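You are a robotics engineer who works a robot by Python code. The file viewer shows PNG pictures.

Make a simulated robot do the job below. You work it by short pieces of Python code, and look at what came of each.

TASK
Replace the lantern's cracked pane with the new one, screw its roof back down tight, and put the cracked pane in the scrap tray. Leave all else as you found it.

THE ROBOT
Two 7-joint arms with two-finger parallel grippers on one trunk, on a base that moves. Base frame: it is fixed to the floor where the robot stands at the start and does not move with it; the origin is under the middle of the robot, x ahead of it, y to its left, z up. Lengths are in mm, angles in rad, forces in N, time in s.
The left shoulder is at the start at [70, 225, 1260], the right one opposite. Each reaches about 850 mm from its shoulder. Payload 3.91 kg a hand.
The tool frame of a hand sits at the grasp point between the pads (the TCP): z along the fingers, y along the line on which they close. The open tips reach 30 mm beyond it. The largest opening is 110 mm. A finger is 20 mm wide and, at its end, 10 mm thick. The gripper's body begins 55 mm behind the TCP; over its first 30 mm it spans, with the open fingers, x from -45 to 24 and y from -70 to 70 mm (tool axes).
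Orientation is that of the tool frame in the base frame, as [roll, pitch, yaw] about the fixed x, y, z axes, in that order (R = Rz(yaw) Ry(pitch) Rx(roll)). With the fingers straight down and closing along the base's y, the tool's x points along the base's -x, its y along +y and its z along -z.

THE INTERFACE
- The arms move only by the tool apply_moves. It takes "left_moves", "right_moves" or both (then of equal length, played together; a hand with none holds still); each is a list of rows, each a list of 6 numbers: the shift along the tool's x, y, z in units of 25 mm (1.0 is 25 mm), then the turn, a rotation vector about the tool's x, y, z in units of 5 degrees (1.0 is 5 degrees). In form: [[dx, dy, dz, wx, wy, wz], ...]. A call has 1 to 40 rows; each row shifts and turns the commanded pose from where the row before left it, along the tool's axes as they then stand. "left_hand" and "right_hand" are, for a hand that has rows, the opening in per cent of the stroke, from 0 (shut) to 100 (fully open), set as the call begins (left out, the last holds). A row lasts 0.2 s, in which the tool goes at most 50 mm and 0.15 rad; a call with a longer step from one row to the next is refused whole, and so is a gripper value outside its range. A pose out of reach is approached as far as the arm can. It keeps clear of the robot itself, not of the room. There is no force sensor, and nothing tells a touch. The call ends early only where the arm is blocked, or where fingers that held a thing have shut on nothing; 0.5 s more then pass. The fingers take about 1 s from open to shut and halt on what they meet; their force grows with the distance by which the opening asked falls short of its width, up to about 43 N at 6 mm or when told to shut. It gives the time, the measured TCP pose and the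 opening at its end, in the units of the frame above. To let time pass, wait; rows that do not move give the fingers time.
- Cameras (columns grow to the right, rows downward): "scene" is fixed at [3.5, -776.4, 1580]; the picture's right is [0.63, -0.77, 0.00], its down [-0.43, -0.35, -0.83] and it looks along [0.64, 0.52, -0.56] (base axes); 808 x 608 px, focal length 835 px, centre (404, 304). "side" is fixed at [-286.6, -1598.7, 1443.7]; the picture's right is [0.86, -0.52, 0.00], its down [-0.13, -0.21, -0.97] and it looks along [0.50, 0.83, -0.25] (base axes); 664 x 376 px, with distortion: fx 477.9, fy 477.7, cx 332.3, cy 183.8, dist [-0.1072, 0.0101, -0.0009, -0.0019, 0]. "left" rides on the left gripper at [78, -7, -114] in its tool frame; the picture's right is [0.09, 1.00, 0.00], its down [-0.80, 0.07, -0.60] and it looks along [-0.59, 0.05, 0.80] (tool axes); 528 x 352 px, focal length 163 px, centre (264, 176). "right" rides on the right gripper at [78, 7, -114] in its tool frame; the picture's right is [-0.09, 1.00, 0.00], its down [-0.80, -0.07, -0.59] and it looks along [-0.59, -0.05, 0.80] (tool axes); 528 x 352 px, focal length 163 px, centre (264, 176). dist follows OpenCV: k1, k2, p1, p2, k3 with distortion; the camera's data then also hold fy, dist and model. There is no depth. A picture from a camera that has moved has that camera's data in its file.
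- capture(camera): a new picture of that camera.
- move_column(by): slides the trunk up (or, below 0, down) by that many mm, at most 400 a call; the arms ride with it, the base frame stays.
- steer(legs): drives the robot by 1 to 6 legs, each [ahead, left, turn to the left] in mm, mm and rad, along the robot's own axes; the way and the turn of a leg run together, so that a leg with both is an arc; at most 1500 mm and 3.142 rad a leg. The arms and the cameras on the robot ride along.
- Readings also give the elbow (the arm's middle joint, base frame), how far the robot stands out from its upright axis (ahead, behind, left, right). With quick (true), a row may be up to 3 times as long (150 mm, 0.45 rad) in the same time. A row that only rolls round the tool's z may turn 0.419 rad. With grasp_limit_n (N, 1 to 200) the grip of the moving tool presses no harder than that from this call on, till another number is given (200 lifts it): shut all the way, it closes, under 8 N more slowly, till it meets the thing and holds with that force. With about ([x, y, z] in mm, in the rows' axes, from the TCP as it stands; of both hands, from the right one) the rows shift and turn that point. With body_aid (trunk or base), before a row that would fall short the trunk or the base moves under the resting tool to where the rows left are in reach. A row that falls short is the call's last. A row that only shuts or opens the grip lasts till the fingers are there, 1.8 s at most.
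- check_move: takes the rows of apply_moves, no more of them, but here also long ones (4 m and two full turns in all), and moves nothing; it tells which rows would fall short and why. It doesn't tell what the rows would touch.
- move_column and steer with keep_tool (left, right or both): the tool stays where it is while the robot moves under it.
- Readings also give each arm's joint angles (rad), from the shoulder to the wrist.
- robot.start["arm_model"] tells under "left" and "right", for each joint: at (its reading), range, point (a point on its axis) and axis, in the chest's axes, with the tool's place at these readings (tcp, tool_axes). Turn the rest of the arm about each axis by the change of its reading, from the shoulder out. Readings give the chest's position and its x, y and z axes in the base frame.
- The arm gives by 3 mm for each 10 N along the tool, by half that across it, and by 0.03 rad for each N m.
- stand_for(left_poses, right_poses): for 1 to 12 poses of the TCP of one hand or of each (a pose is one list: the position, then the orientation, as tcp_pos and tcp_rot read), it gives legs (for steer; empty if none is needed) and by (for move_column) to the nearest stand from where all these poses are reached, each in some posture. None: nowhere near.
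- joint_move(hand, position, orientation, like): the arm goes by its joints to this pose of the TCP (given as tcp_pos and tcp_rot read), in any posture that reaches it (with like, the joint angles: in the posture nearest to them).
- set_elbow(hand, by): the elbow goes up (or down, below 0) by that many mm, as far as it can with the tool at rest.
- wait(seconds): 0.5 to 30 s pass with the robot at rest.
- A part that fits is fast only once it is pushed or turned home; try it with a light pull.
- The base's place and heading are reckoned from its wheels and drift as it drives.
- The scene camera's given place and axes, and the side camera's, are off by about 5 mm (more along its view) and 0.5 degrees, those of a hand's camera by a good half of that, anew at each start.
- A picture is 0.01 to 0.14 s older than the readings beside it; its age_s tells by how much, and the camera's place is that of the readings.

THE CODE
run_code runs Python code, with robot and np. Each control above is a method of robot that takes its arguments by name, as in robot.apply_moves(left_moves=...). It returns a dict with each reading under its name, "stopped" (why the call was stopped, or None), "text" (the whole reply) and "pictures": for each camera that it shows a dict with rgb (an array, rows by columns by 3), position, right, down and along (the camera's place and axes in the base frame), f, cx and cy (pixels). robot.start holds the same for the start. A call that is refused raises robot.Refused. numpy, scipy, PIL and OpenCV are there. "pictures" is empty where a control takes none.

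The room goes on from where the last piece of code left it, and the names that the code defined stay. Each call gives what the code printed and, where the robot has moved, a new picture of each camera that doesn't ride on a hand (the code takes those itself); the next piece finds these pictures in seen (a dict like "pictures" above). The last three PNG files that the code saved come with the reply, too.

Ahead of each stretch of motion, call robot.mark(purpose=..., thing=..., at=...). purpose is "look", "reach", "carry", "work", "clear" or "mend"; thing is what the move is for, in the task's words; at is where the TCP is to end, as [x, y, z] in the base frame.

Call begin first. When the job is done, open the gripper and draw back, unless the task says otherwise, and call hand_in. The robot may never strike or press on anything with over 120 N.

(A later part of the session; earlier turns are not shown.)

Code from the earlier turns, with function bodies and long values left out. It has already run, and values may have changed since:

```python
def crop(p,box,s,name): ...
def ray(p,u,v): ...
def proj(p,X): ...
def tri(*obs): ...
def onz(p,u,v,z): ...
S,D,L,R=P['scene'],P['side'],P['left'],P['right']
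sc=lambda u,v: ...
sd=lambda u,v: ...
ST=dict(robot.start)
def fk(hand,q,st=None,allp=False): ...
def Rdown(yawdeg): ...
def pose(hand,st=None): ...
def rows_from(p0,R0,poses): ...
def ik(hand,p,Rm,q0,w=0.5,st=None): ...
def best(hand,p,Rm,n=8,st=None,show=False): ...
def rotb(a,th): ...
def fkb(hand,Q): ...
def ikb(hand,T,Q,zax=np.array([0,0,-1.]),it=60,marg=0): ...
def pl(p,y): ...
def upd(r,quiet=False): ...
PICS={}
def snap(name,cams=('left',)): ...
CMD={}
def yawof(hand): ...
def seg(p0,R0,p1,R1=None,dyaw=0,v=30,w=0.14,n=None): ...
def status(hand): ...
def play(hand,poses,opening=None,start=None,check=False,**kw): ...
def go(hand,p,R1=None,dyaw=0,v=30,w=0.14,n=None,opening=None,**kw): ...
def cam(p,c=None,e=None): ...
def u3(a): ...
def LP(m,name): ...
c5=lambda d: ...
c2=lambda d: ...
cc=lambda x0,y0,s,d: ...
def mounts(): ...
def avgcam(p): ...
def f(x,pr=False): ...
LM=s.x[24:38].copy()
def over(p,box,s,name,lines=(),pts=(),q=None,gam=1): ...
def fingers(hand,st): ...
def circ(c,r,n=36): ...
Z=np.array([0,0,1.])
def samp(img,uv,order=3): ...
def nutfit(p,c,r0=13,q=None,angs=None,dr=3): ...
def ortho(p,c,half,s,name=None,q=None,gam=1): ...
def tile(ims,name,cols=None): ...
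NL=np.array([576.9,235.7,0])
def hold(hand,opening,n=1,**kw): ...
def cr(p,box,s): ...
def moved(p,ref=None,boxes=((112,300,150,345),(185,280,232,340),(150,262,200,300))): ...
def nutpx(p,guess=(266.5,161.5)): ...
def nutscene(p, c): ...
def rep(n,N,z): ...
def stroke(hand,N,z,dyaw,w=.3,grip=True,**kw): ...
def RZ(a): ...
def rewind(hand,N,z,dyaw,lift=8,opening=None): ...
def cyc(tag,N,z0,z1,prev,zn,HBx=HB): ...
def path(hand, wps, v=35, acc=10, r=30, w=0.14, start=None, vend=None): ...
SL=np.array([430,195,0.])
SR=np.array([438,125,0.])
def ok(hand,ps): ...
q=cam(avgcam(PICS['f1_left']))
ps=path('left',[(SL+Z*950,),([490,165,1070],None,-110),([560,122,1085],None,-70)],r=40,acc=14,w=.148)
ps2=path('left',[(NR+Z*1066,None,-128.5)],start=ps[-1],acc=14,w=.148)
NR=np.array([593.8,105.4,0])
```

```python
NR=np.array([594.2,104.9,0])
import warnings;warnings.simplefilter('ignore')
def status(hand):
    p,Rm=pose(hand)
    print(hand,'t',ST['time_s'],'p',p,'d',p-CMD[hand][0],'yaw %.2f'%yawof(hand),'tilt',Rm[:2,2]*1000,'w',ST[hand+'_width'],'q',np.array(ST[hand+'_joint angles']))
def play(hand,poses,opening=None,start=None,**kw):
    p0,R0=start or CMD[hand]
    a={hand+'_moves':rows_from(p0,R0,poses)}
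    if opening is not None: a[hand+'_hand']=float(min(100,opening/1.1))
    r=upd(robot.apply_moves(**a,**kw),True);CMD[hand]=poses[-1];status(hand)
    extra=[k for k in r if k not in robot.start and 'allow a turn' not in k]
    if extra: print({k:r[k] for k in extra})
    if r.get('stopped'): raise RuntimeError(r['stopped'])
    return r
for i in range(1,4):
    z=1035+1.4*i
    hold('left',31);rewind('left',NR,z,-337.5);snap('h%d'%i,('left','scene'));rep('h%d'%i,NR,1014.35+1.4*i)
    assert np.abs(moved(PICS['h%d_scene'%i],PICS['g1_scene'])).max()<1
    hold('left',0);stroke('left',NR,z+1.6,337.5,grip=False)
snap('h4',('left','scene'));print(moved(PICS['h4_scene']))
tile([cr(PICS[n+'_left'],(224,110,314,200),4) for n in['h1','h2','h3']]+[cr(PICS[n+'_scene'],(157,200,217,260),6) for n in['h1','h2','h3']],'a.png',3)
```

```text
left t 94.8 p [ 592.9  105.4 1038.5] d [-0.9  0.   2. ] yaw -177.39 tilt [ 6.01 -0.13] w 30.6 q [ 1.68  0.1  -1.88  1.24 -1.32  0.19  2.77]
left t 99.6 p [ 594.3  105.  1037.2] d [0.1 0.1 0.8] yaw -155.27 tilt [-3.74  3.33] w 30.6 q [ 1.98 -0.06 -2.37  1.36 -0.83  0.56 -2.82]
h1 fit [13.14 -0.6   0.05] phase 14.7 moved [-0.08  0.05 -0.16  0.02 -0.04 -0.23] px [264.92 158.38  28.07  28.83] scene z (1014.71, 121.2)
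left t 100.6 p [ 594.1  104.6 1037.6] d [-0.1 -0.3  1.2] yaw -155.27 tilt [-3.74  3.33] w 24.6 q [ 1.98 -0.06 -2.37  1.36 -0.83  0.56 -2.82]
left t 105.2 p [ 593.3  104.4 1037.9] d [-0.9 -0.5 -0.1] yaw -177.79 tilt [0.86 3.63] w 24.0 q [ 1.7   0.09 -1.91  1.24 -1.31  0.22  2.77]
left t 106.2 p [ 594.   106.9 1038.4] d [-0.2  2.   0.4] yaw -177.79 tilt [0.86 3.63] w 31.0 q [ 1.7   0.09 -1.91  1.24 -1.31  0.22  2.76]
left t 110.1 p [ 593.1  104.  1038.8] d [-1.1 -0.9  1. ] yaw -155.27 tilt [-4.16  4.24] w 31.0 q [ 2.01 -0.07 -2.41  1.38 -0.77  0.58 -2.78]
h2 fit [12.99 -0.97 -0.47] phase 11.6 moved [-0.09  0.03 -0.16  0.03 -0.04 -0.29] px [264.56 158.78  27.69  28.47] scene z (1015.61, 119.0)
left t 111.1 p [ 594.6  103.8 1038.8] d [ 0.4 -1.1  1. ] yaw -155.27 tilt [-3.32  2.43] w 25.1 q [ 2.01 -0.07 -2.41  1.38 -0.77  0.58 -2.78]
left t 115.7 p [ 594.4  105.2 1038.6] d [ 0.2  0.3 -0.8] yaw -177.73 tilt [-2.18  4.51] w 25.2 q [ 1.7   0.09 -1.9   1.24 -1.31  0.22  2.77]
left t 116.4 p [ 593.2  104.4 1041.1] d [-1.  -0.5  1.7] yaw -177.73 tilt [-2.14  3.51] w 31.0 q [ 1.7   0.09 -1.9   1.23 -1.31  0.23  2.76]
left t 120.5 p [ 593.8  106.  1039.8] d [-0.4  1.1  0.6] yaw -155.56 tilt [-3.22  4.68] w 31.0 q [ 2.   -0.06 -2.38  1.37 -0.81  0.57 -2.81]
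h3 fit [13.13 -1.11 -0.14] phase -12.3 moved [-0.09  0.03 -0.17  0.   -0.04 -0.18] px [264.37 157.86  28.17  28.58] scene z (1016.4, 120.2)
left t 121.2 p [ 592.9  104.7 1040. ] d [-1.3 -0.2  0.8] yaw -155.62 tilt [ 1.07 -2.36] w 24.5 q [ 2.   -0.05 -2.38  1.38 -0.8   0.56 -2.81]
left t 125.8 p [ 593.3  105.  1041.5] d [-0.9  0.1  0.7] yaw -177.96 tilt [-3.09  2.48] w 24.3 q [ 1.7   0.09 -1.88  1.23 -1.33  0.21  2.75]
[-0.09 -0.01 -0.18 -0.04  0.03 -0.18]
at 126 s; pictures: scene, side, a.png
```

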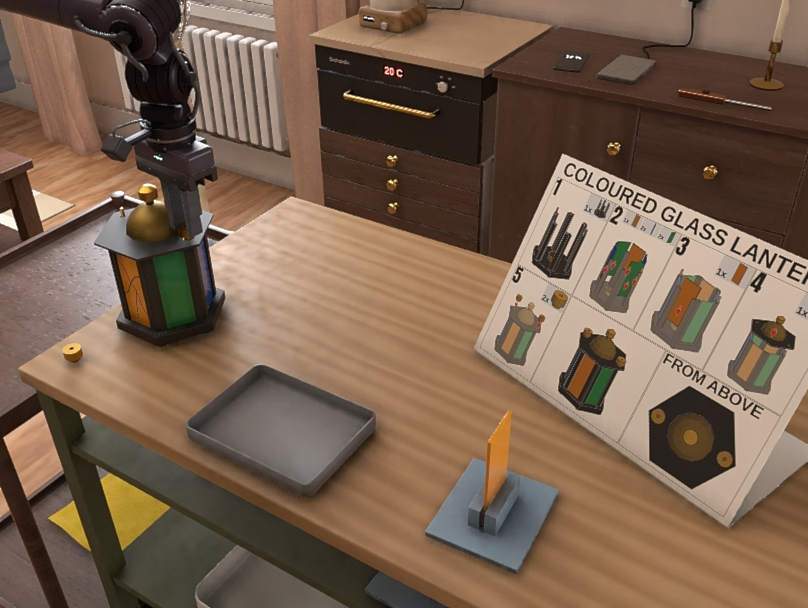

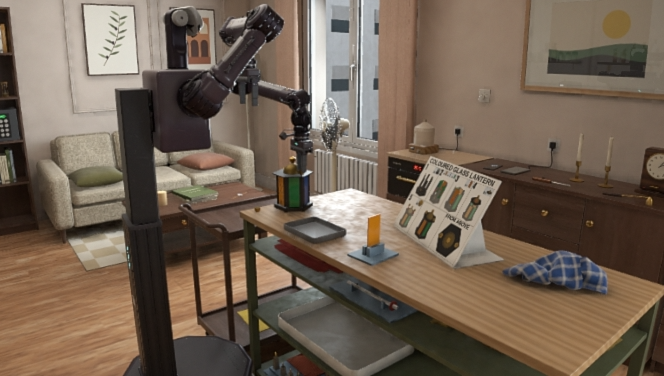

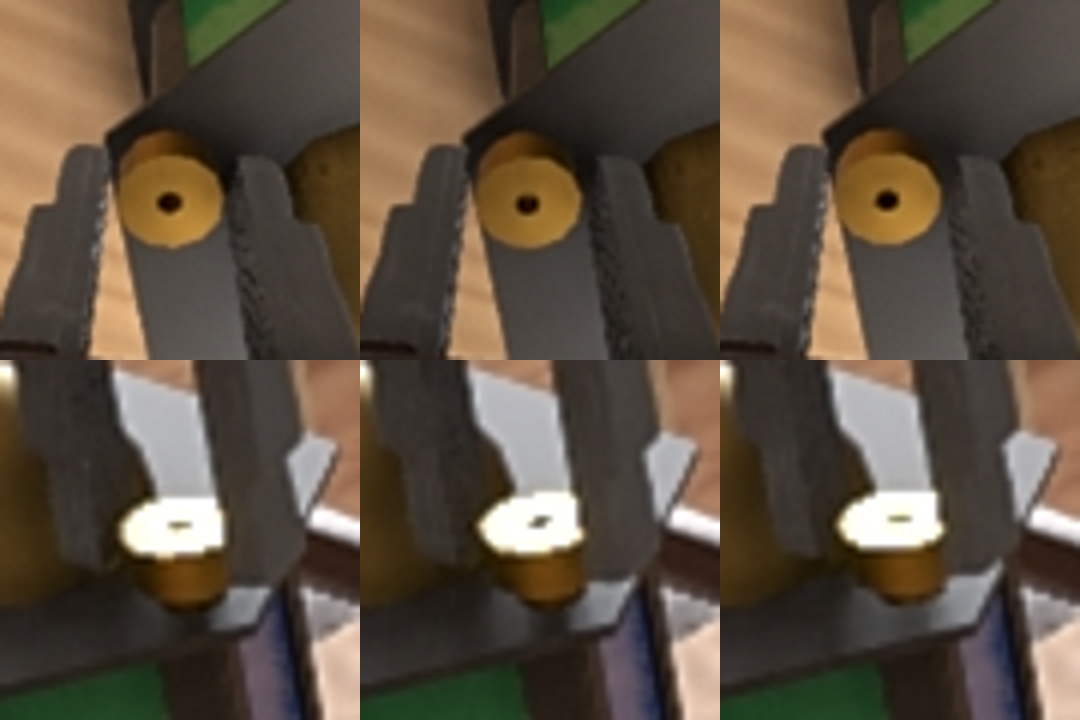

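```python
hold('left',31);rewind('left',NR,1037.8,-292.5);snap('h5',('left','scene'));rep('h5',NR,1018)
hold('left',0);stroke('left',NR,1040.4,146,grip=False,w=.2);snap('h6',('left','scene'));rep('h6',NR,1018.5)
stroke('left',NR,1041.8,135,grip=False,w=.25);snap('h7',('left','scene'));rep('h7',NR,1021)
tile([cr(PICS[n+'_left'],(224,110,314,200),4) for n in['h5','h6','h7']]+[cr(PICS[n+'_scene'],(157,200,217,260),6) for n in['h5','h6','h7']],'a.png',3)
for n in['h5','h6','h7']: print(avgcam(PICS[n+'_left'])['position'][2]-114)
```

```text
left t 126.5 p [ 592.5  104.2 1042.4] d [-1.7 -0.7  1.6] yaw -177.96 tilt [-3.09  2.48] w 31.5 q [ 1.7   0.09 -1.88  1.23 -1.33  0.22  2.75]
left t 130.2 p [ 593.4  104.8 1040. ] d [-0.8 -0.1  2.2] yaw -110.58 tilt [-5.59  1.03] w 31.5 q [ 1.92 -0.01 -2.26  1.34 -0.96  0.49 -2.13]
h5 fit [13.28 -0.74  0.71] phase -2.9 moved [-0.07  0.01 -0.17 -0.02  0.01 -0.27] px [265.88 158.32  25.74  29.98] scene z (1017.7, 137.6)
left t 130.9 p [ 593.6  104.7 1040.4] d [-0.6 -0.2  2.6] yaw -110.35 tilt [-4.76 -2.5 ] w 24.3 q [ 1.93 -0.01 -2.26  1.34 -0.96  0.49 -2.12]
left t 134.2 p [ 593.6  106.7 1043.1] d [-0.6  1.8  2.7] yaw 35.47 tilt [-2.08  2.93] w 23.9 q [ 1.74  0.08 -1.96  1.26 -1.26  0.28  0.24]
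h6 fit [12.72 -0.89  0.97] phase -12.1 moved [-0.15  0.07 -0.17  0.1  -0.02  0.42] px [267.31 160.6   27.09  28.68] scene z (1020.07, 122.2)
left t 136.8 p [ 593.6  104.7 1043.7] d [-0.6 -0.2  1.9] yaw 170.91 tilt [-5.19 -0.78] w 23.9 q [ 1.72  0.09 -1.93  1.25 -1.29  0.26  2.58]
h7 fit [12.36 -0.94  0.7 ] phase 1.6 moved [-0.16  0.08 -0.16  0.1  -0.09  0.42] px [265.2  159.71  25.47  30.91] scene z (nan, 0.0)
1040.5685059039702
1043.4122064068556
1044.6497886138882
at 137 s; pictures: scene, side, a.png
```

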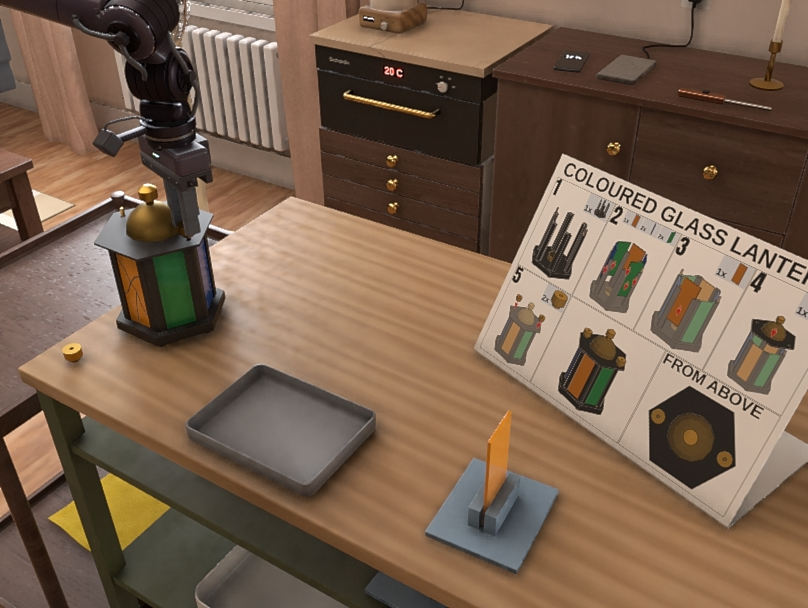

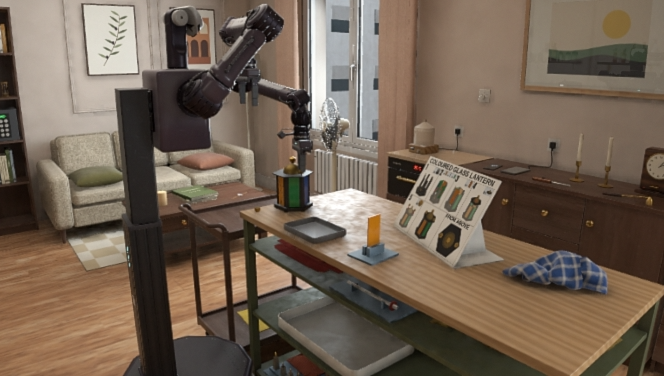

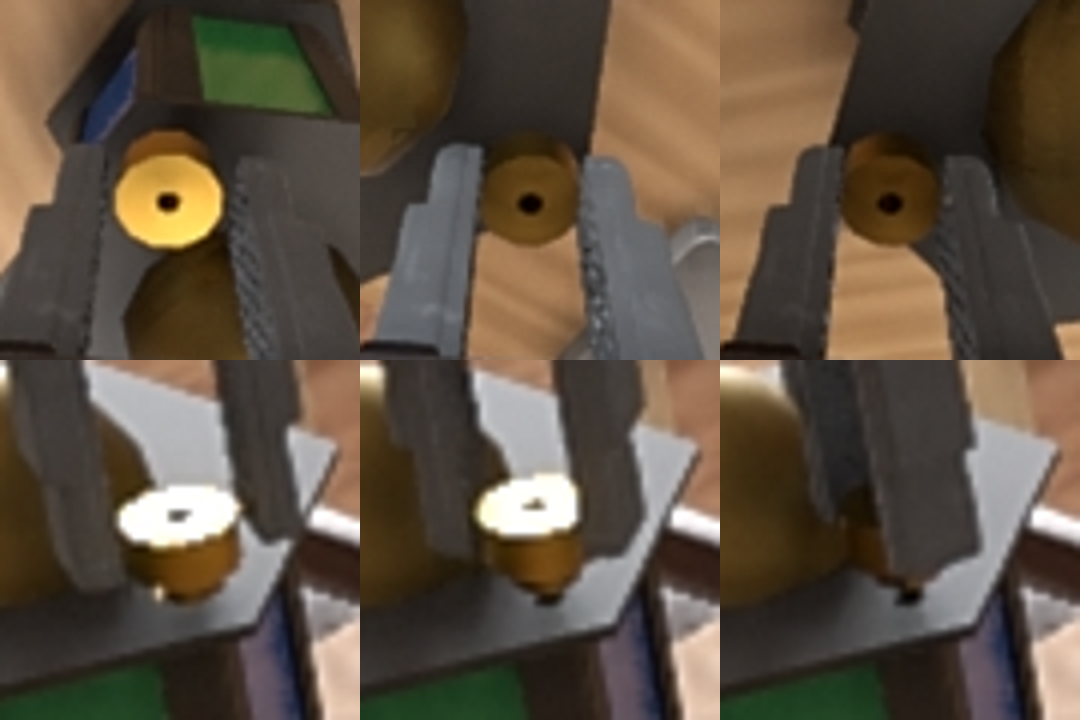

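```python
CMD['left']=(CMD['left'][0]+[-.5,.2,2.0],CMD['left'][1])
robot.mark(purpose='carry',thing="right nut, to the table",at=[438,125,880])
go('left',NR+Z*1061,n=3);snap('i0',('left','scene'));m=moved(PICS['i0_scene'],PICS['h7_scene']);print(m)
assert np.abs(m).max()<.6
ps=path('left',[([505,116,1070],None,-6),(SR+Z*1010,),(SR+Z*888,)],r=40)+seg(SR+Z*888,RZ(-6)@CMD['left'][1],SR+Z*879.5,n=3)
if ok('left',ps):
    play('left',ps);snap('i1',('left','scene'))
    tile([cr(PICS['i0_left'],(224,100,314,190),6),cr(PICS['i1_left'],(224,100,314,190),6)],'a.png')
    tile([cr(PICS['f2_scene'],(85,175,235,350),5),cr(PICS['i1_scene'],(85,175,235,350),5)],'b.png')
    print(avgcam(PICS['i1_left'])['position'][2]-114)
```

```text
left t 137.8 p [ 594.6  106.4 1060.5] d [ 0.4  1.5 -0.5] yaw 170.80 tilt [-4.84  1.38] w 23.9 q [ 1.77  0.09 -1.94  1.26 -1.3   0.29  2.58]
[ 0.    0.01  0.   -0.02  0.04  0.02]
15 every row is in reach
left t 141.1 p [437.2 125.4 879.9] d [-0.8  0.4  0.4] yaw 164.61 tilt [0.16 0.57] w 23.9 q [ 1.4   0.23 -2.04  1.67 -1.08 -0.22  2.72]
880.0479157022666
at 141 s; pictures: scene, side, a.png, b.png
```

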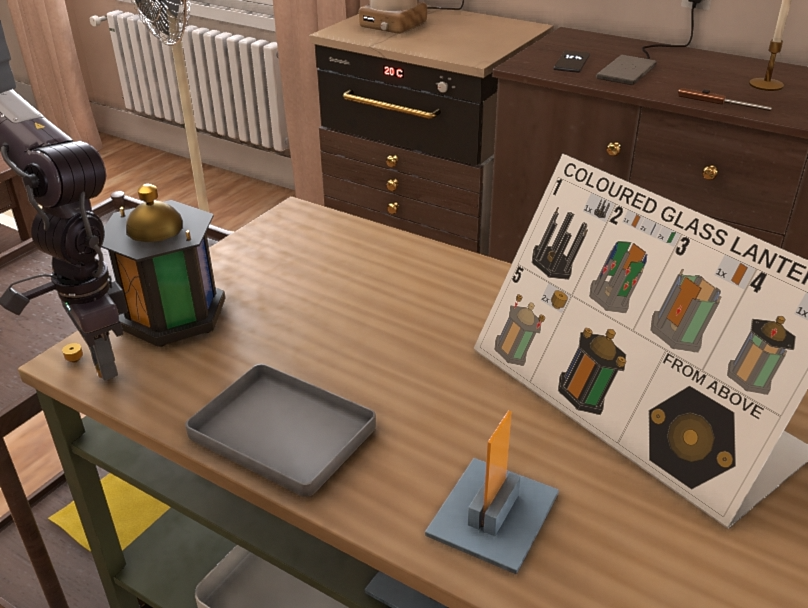

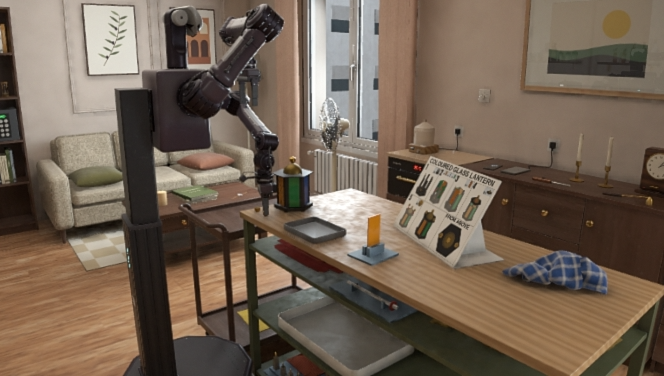

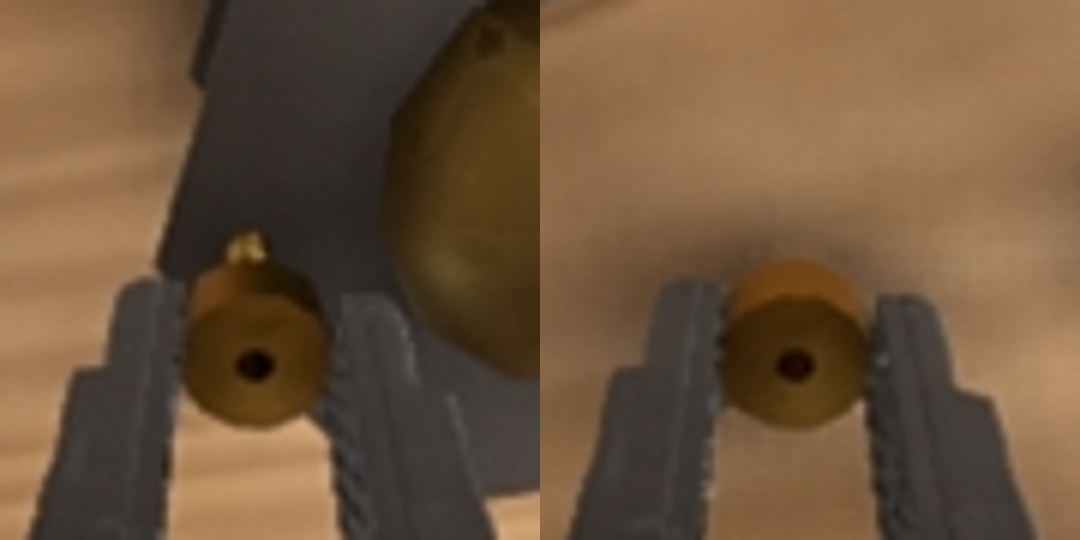

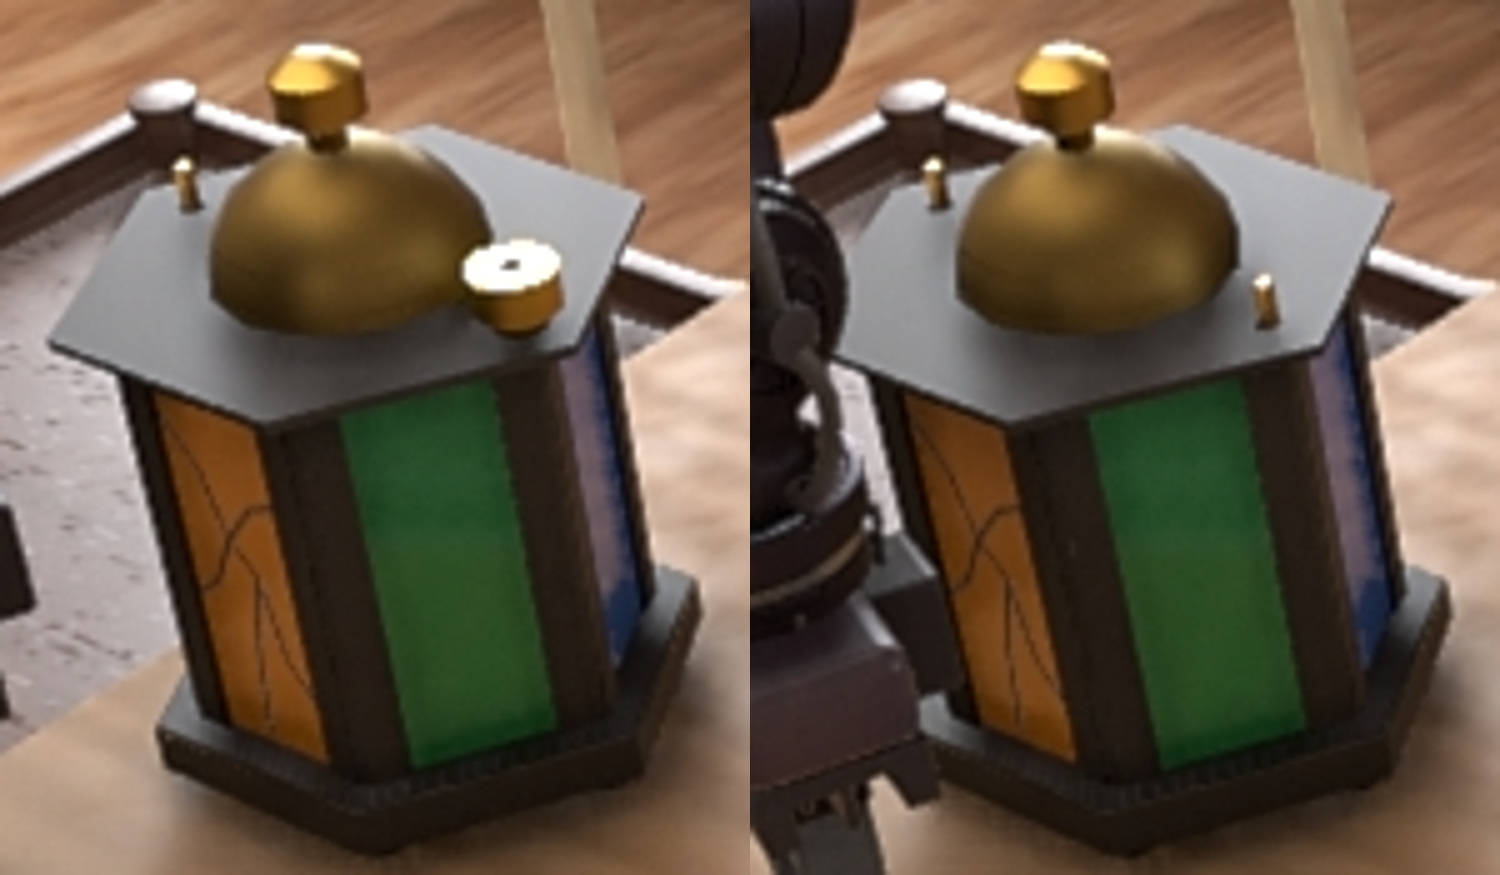

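```python
robot.mark(purpose='clear',thing="right nut",at=[438,125,950])
hold('left',38);snap('i2',('left',))
KN=np.array([585.2,170.6,0])
robot.mark(purpose='reach',thing="knob of the lantern's roof",at=[585.2,170.6,1069])
ps=path('left',[(SR+Z*990,),([500,145,1115],None,7),(KN+Z*1118,),(KN+Z*1100,)],r=45,acc=12)
if ok('left',ps):
    play('left',ps);snap('j0',('left','scene'))
    hexa=[LP(LM,'r%d'%a) for a in range(30,391,60)]
    over(PICS['j0_left'],(174,50,354,210),6,'a.png',[hexa,circ(KN+Z*1056,13),circ(KN+Z*1043,13)],[NL+Z*1010,NR+Z*1010,NL+Z*995,NR+Z*995])
    crop(PICS['j0_scene'],(40,310,160,400),6,'b.png')
```

```text
left t 141.9 p [435.9 126.6 878.9] d [-2.1  1.6 -0.6] yaw 164.61 tilt [-1.77  1.1 ] w 38.1 q [ 1.4   0.23 -2.04  1.67 -1.08 -0.22  2.72]
13 every row is in reach
left t 145.0 p [ 584.2  171.9 1099.2] d [-1.   1.3 -0.8] yaw 171.31 tilt [-2.73  2.03] w 38.1 q [ 1.93  0.28 -2.02  1.5  -1.26  0.37  2.61]
at 145 s; pictures: scene, side, a.png, b.png
```

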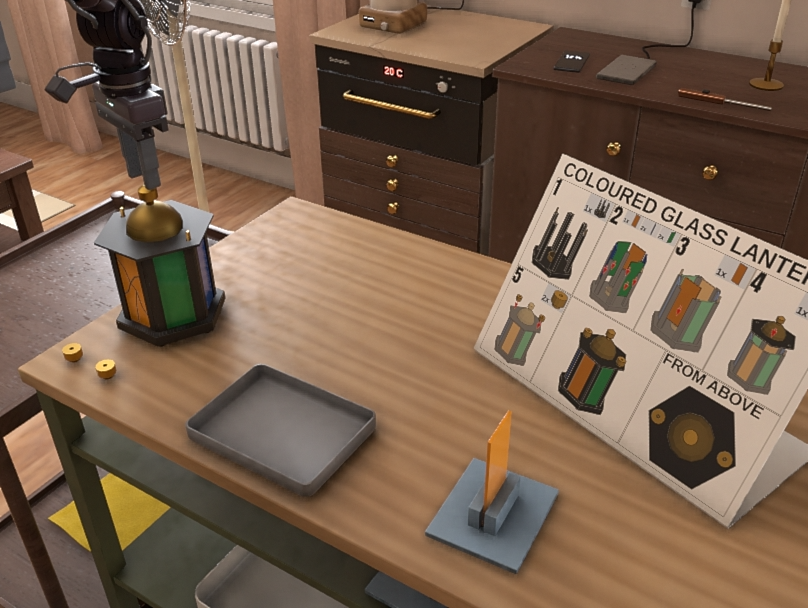

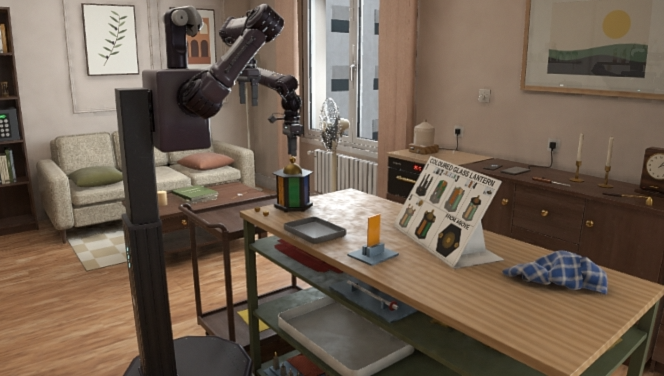

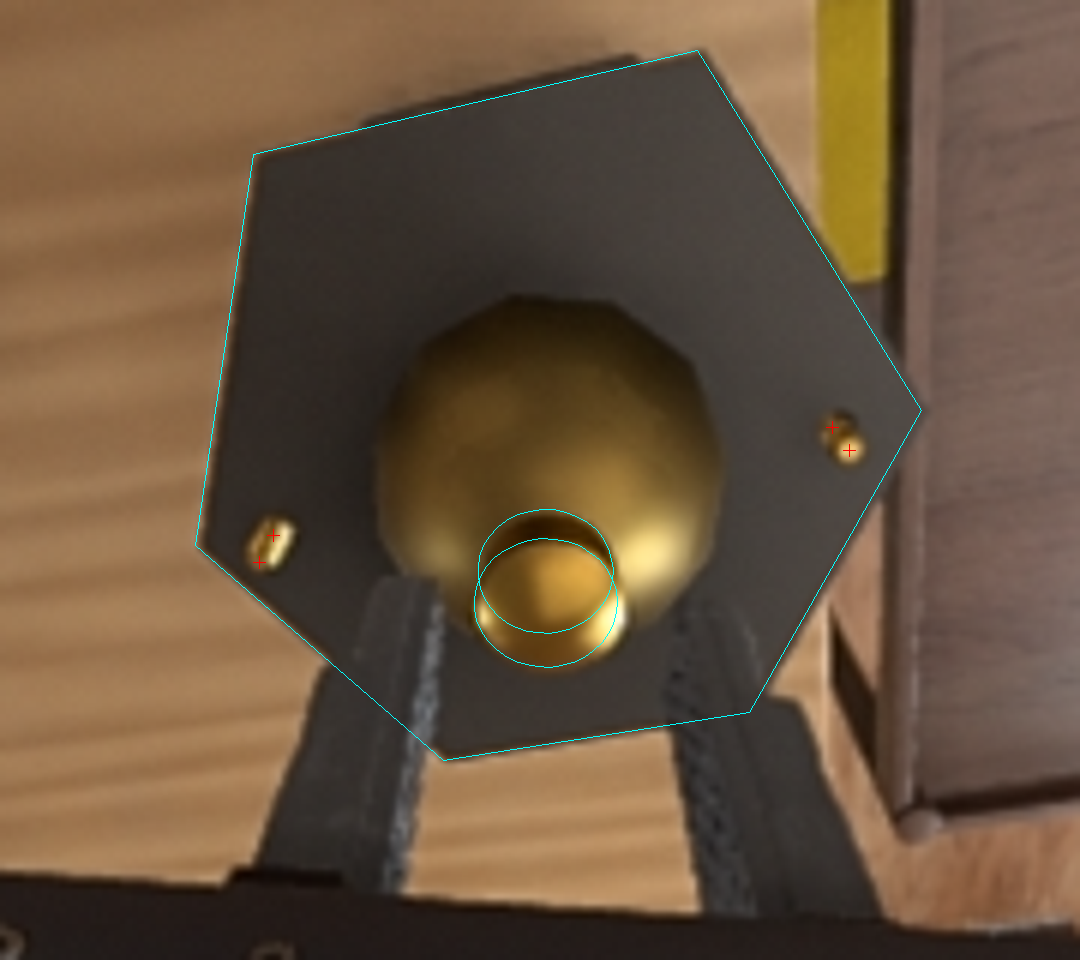

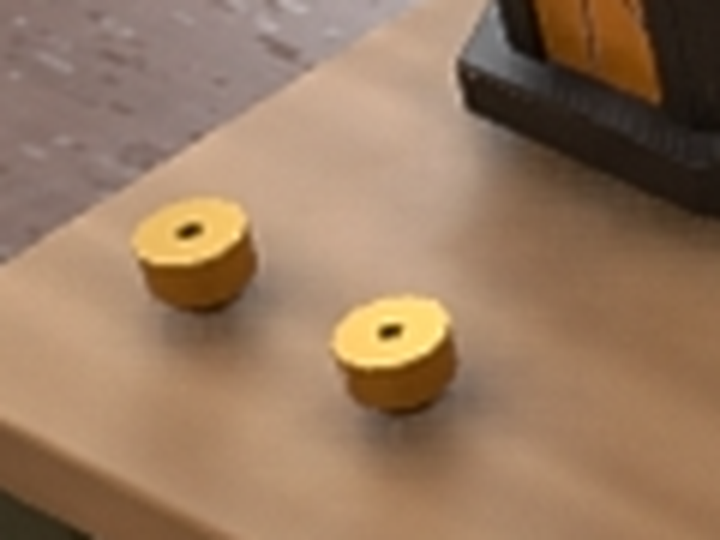

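```python
CMD['left']=(CMD['left'][0]+[-1,1.2,-.5],RZ(-.4)@CMD['left'][1])
play('left',path('left',[(KN+Z*1069,Rdown(172.1))],v=14,acc=8),opening=33);snap('j1',('left','scene'))
hold('left',0,grasp_limit_n=40);snap('j2',('left','scene'))
print(moved(PICS['j2_scene'],PICS['j0_scene']))
robot.mark(purpose='carry',thing="lantern's roof, lifted off and held aside",at=[590,370,1110])
go('left',KN+Z*1079,n=3);snap('j3',('left','scene'));m=moved(PICS['j3_scene'],PICS['j0_scene']);print(m)
if np.abs(m[:4]).max()<.6:
    go('left',KN+Z*1099,n=3);snap('j4',('left','scene','side'));m=moved(PICS['j4_scene'],PICS['j0_scene']);print(m)
ns=[n for n in['j1','j2','j3','j4'] if n+'_left' in PICS]
tile([cr(PICS[n+'_left'],(174,40,354,200),3.3) for n in ns],'a.png',2)
tile([cr(PICS[n+'_scene'],(85,160,225,280),4) for n in ns],'b.png',2)
```

```text
left t 146.2 p [ 585.5  171.4 1069.1] d [0.3 0.8 0.1] yaw 171.83 tilt [-3.73  2.14] w 32.9 q [ 1.87  0.27 -2.03  1.47 -1.22  0.32  2.62]
left t 147.0 p [ 587.5  169.4 1069.6] d [ 2.3 -1.2  0.6] yaw 172.23 tilt [-2.89  0.99] w 24.8 q [ 1.87  0.27 -2.03  1.47 -1.23  0.32  2.62]
[ 0.02  0.03 -0.01 -0.02 -0.    0.02]
left t 148.0 p [ 587.2  170.6 1079. ] d [2. 0. 0.] yaw 172.23 tilt [-3.19 -1.17] w 24.6 q [ 1.89  0.28 -2.02  1.47 -1.24  0.34  2.62]
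[ 0.02  0.03 -0.01 -0.02  0.02 -0.02]
left t 149.1 p [ 586.3  170.2 1097.8] d [ 1.1 -0.4 -1.2] yaw 172.23 tilt [-3.19 -1.17] w 24.6 q [ 1.93  0.28 -2.02  1.49 -1.26  0.38  2.62]
[ 0.01  0.01 -0.01 -0.01  0.01  0.03]
at 149 s; pictures: scene, side, a.png, b.png
```

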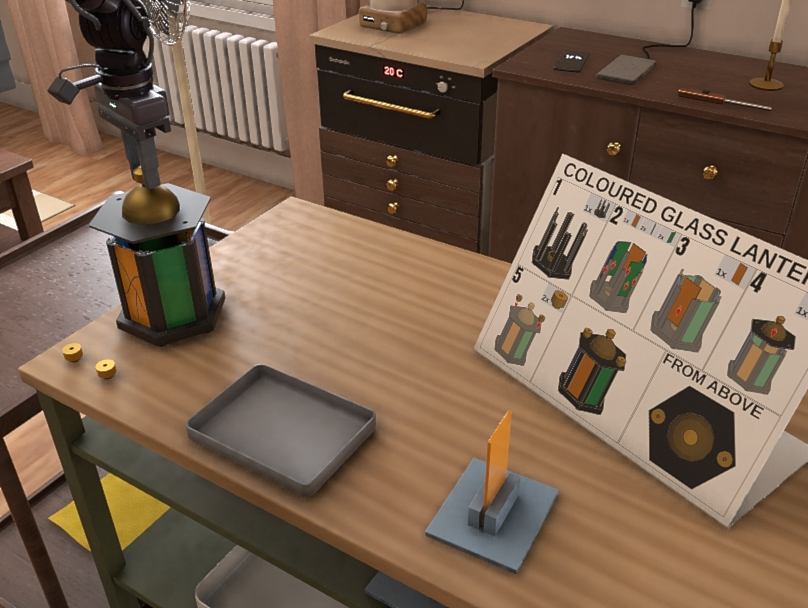

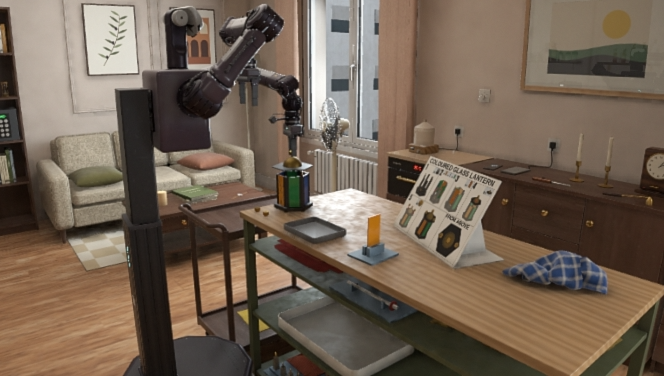

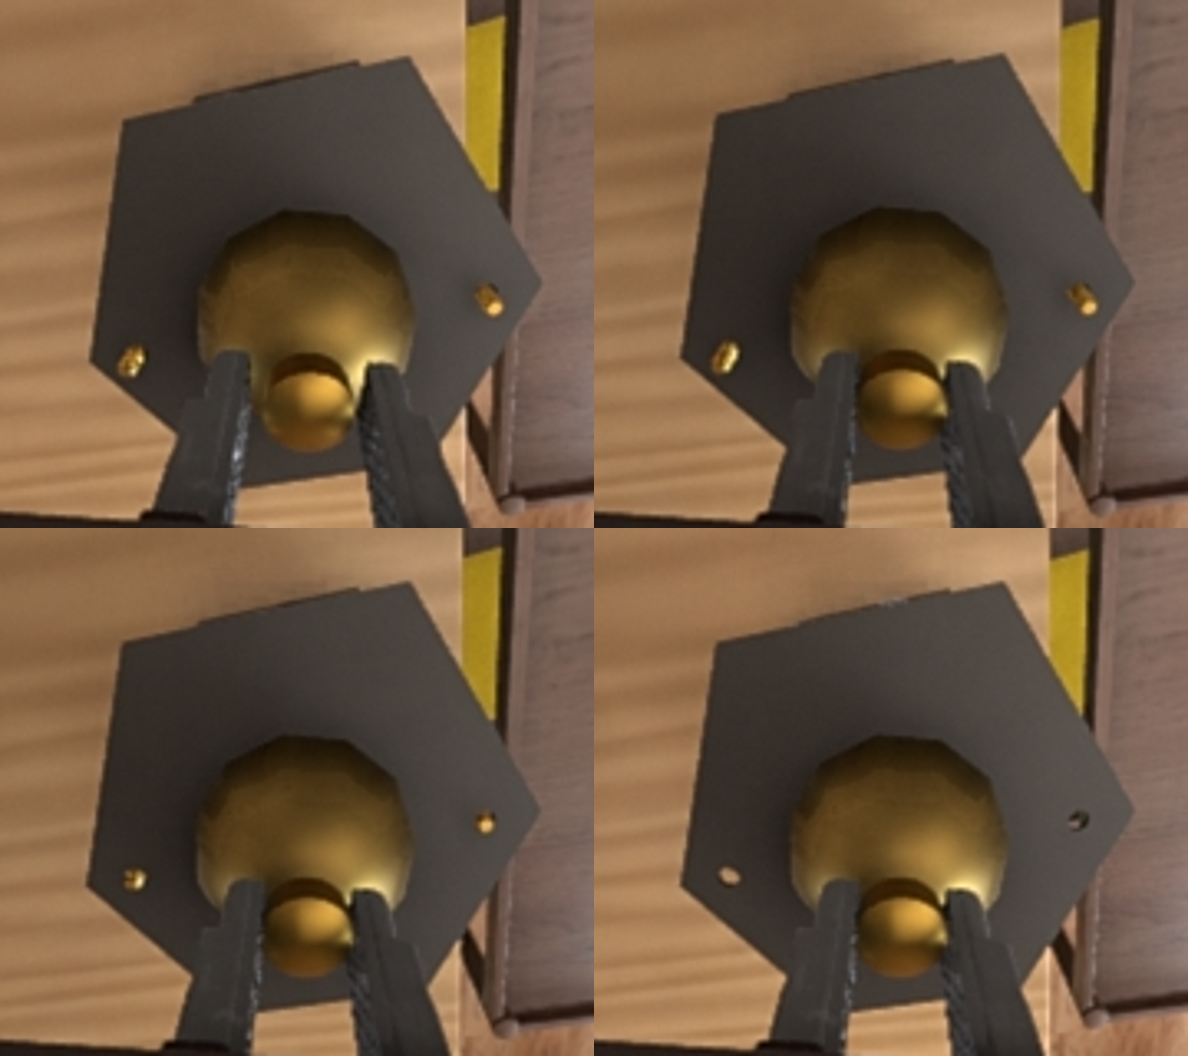

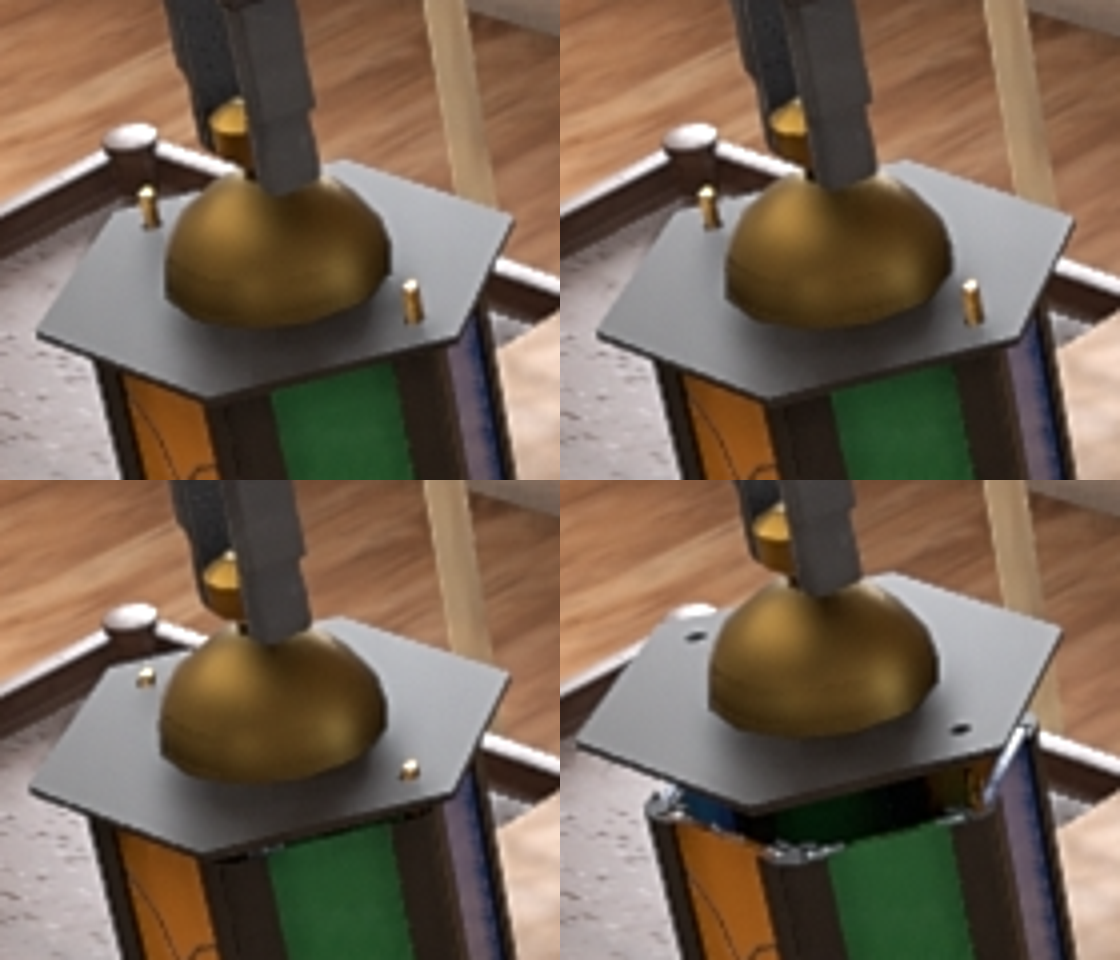

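```python
ROOF_UP=CMD['left']
robot.mark(purpose='carry',thing="lantern's roof, held aside",at=[510,400,1100])
ps=path('left',[([510,400,1100],)],v=30,acc=8)
if ok('left',ps):
    play('left',ps);snap('k0',('left','scene','side','right'))
    crop(PICS['k0_left'],(60,40,260,220),5.5,'a.png');crop(PICS['k0_scene'],(90,190,230,350),7,'b.png');crop(PICS['k0_right'],(240,110,350,200),8,'c.png')
```

```text
12 every row is in reach
left t 152.5 p [ 511.6  399.5 1101.1] d [ 1.6 -0.5  1.1] yaw 172.23 tilt [-3.19 -1.17] w 24.6 q [ 2.15  1.   -2.21  1.92 -1.34  0.23  2.28]
at 153 s; pictures: scene, side, a.png, b.png, c.png
```

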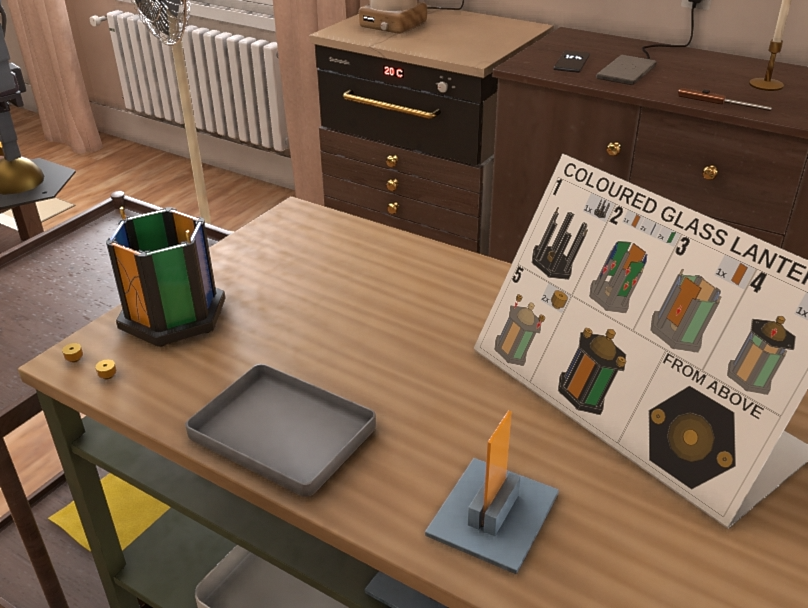

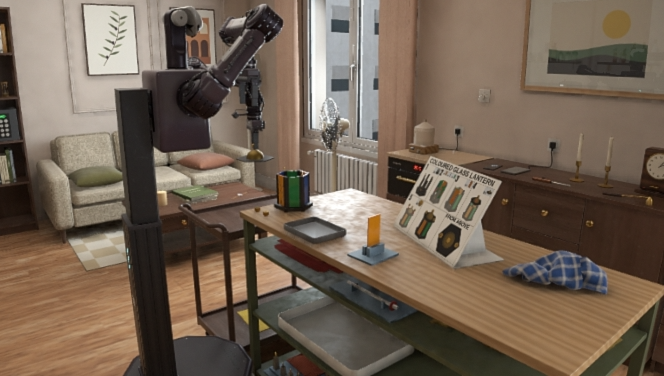

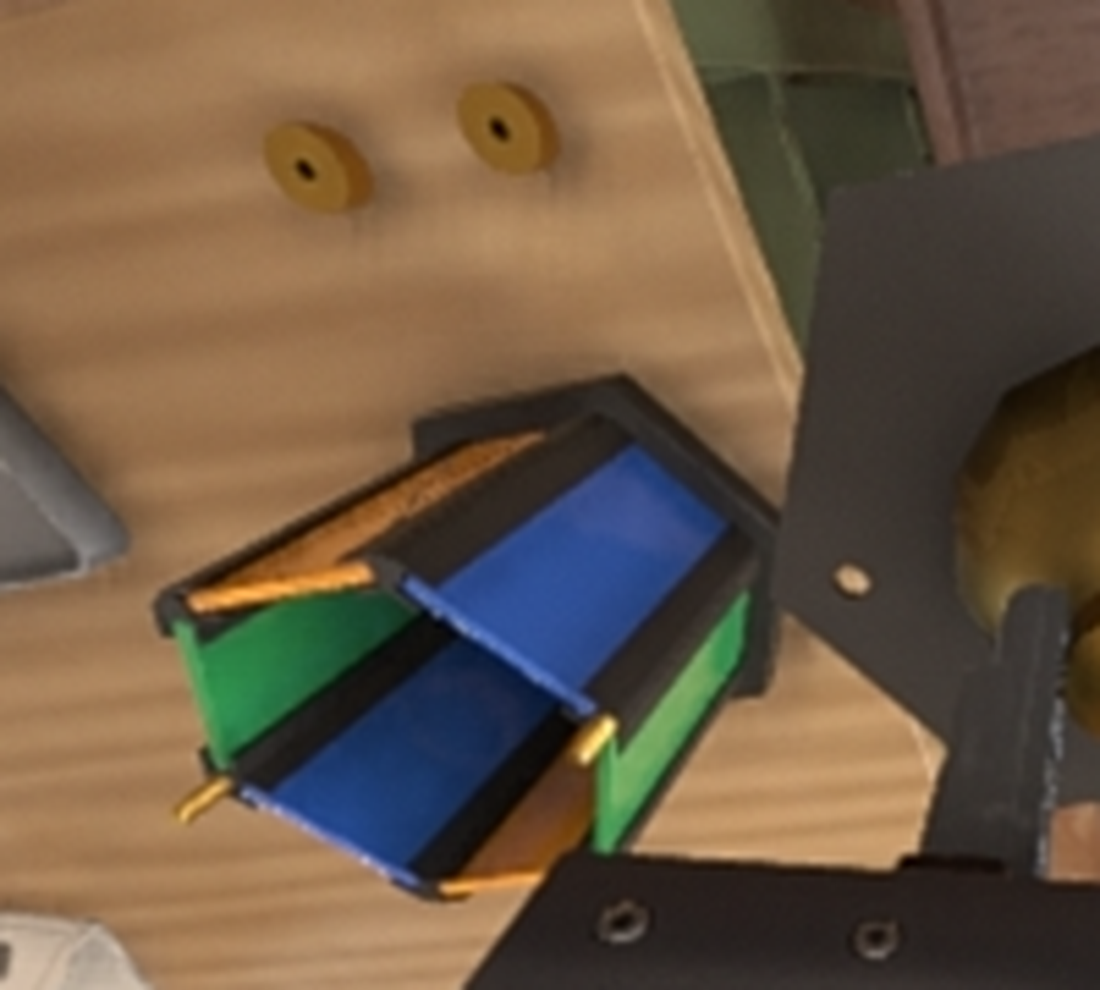

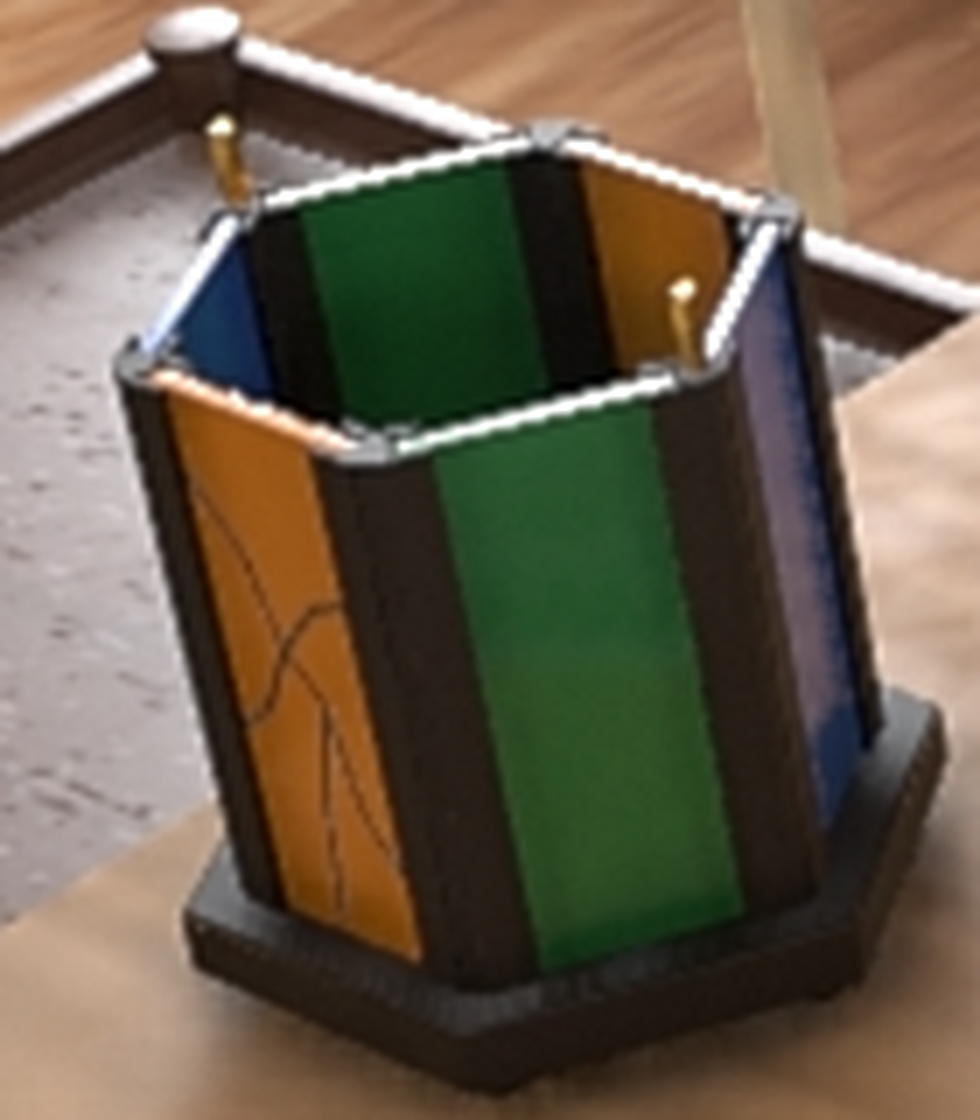

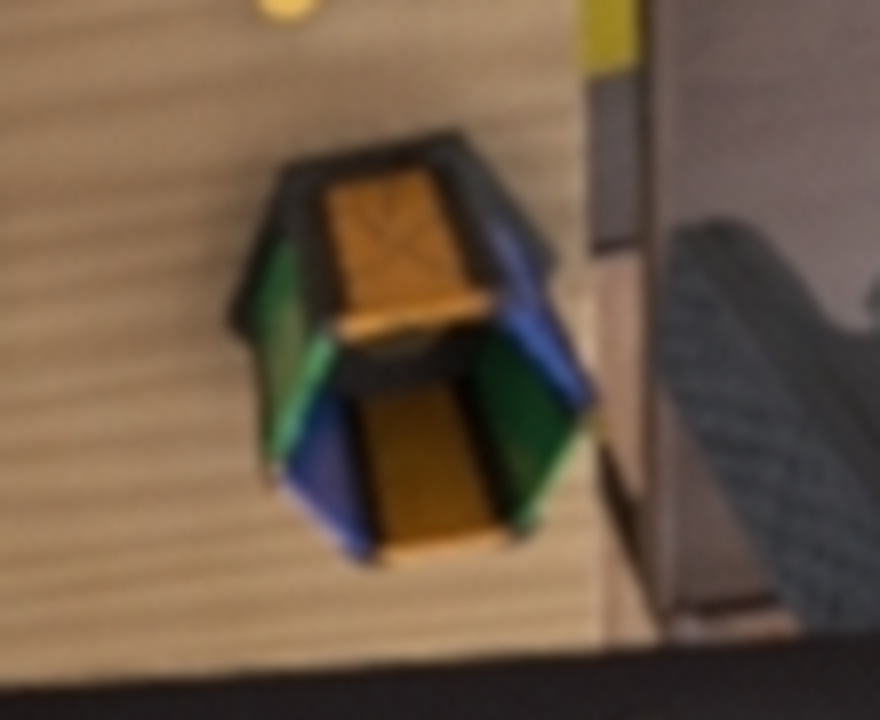

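```python
kl,ks,kr=[cam(avgcam(PICS['k0_'+c])) for c in('left','scene','right')]
fl=lambda u,v:(kl,60+u/5.5,40+v/5.5);fs=lambda u,v:(ks,90+u/7,190+v/7);fr=lambda u,v:(kr,240+u/8,110+v/8)
A=tri(fl(189,604),fs(353,446),fr(335,332));B=tri(fl(374,571),fs(150,374),fr(497,300));print(A,B,(A[0]+B[0])/2,np.linalg.norm(A[0]-B[0]))
print('studs',tri(fl(585,752),fs(221,124)),tri(fl(183,814),fs(683,288)))
print('nuts',tri(fl(498,128),(ks,40+189/6,310+231/6)),tri(fl(305,169),(ks,40+390/6,310+331/6)))
LY=7.1;nrm=u3(LY);tan=u3(LY+90);PC=KN-57*nrm;print(PC)
tile([ortho(PICS['k0_'+c],KN+Z*991,85,3.5,gam=.7) for c in('left','scene')],'a.png')
CMD['right']=(np.array([367.3,91.9,1325.5]),Rdown(180.1))
print(pose('right'))
ps=path('right',[(PC+Z*1130,None,-83.0),(PC+Z*1050,)],r=50,acc=12,v=40);ok('right',ps+seg(*ps[-1],PC+Z*998)+seg(PC+Z*998,ps[-1][1],PC+Z*1150))
```

```text
(array([531.97, 132.94, 991.58]), [0.9, 1.2, 1.4]) (array([524.4 , 192.06, 991.  ]), [1.0, 0.8, 0.9]) [528.19 162.5  991.29] 59.60416248517387
studs (array([ 576.91,  237.34, 1008.79]), [0.8, 0.8]) (array([ 593.15,  105.64, 1009.35]), [0.1, 0.1])
nuts (array([428.84, 195.7 , 860.32]), [0.4, 0.4]) (array([436.68, 125.66, 860.27]), [0.4, 0.4])
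[528.64 163.55   0.  ]
(array([ 368.5,   91.9, 1325.1]), array([[-1., -0., -0.],
       [-0.,  1., -0.],
       [ 0., -0., -1.]]))
24 every row is in reach
at 153 s; pictures: scene, side, a.png
```

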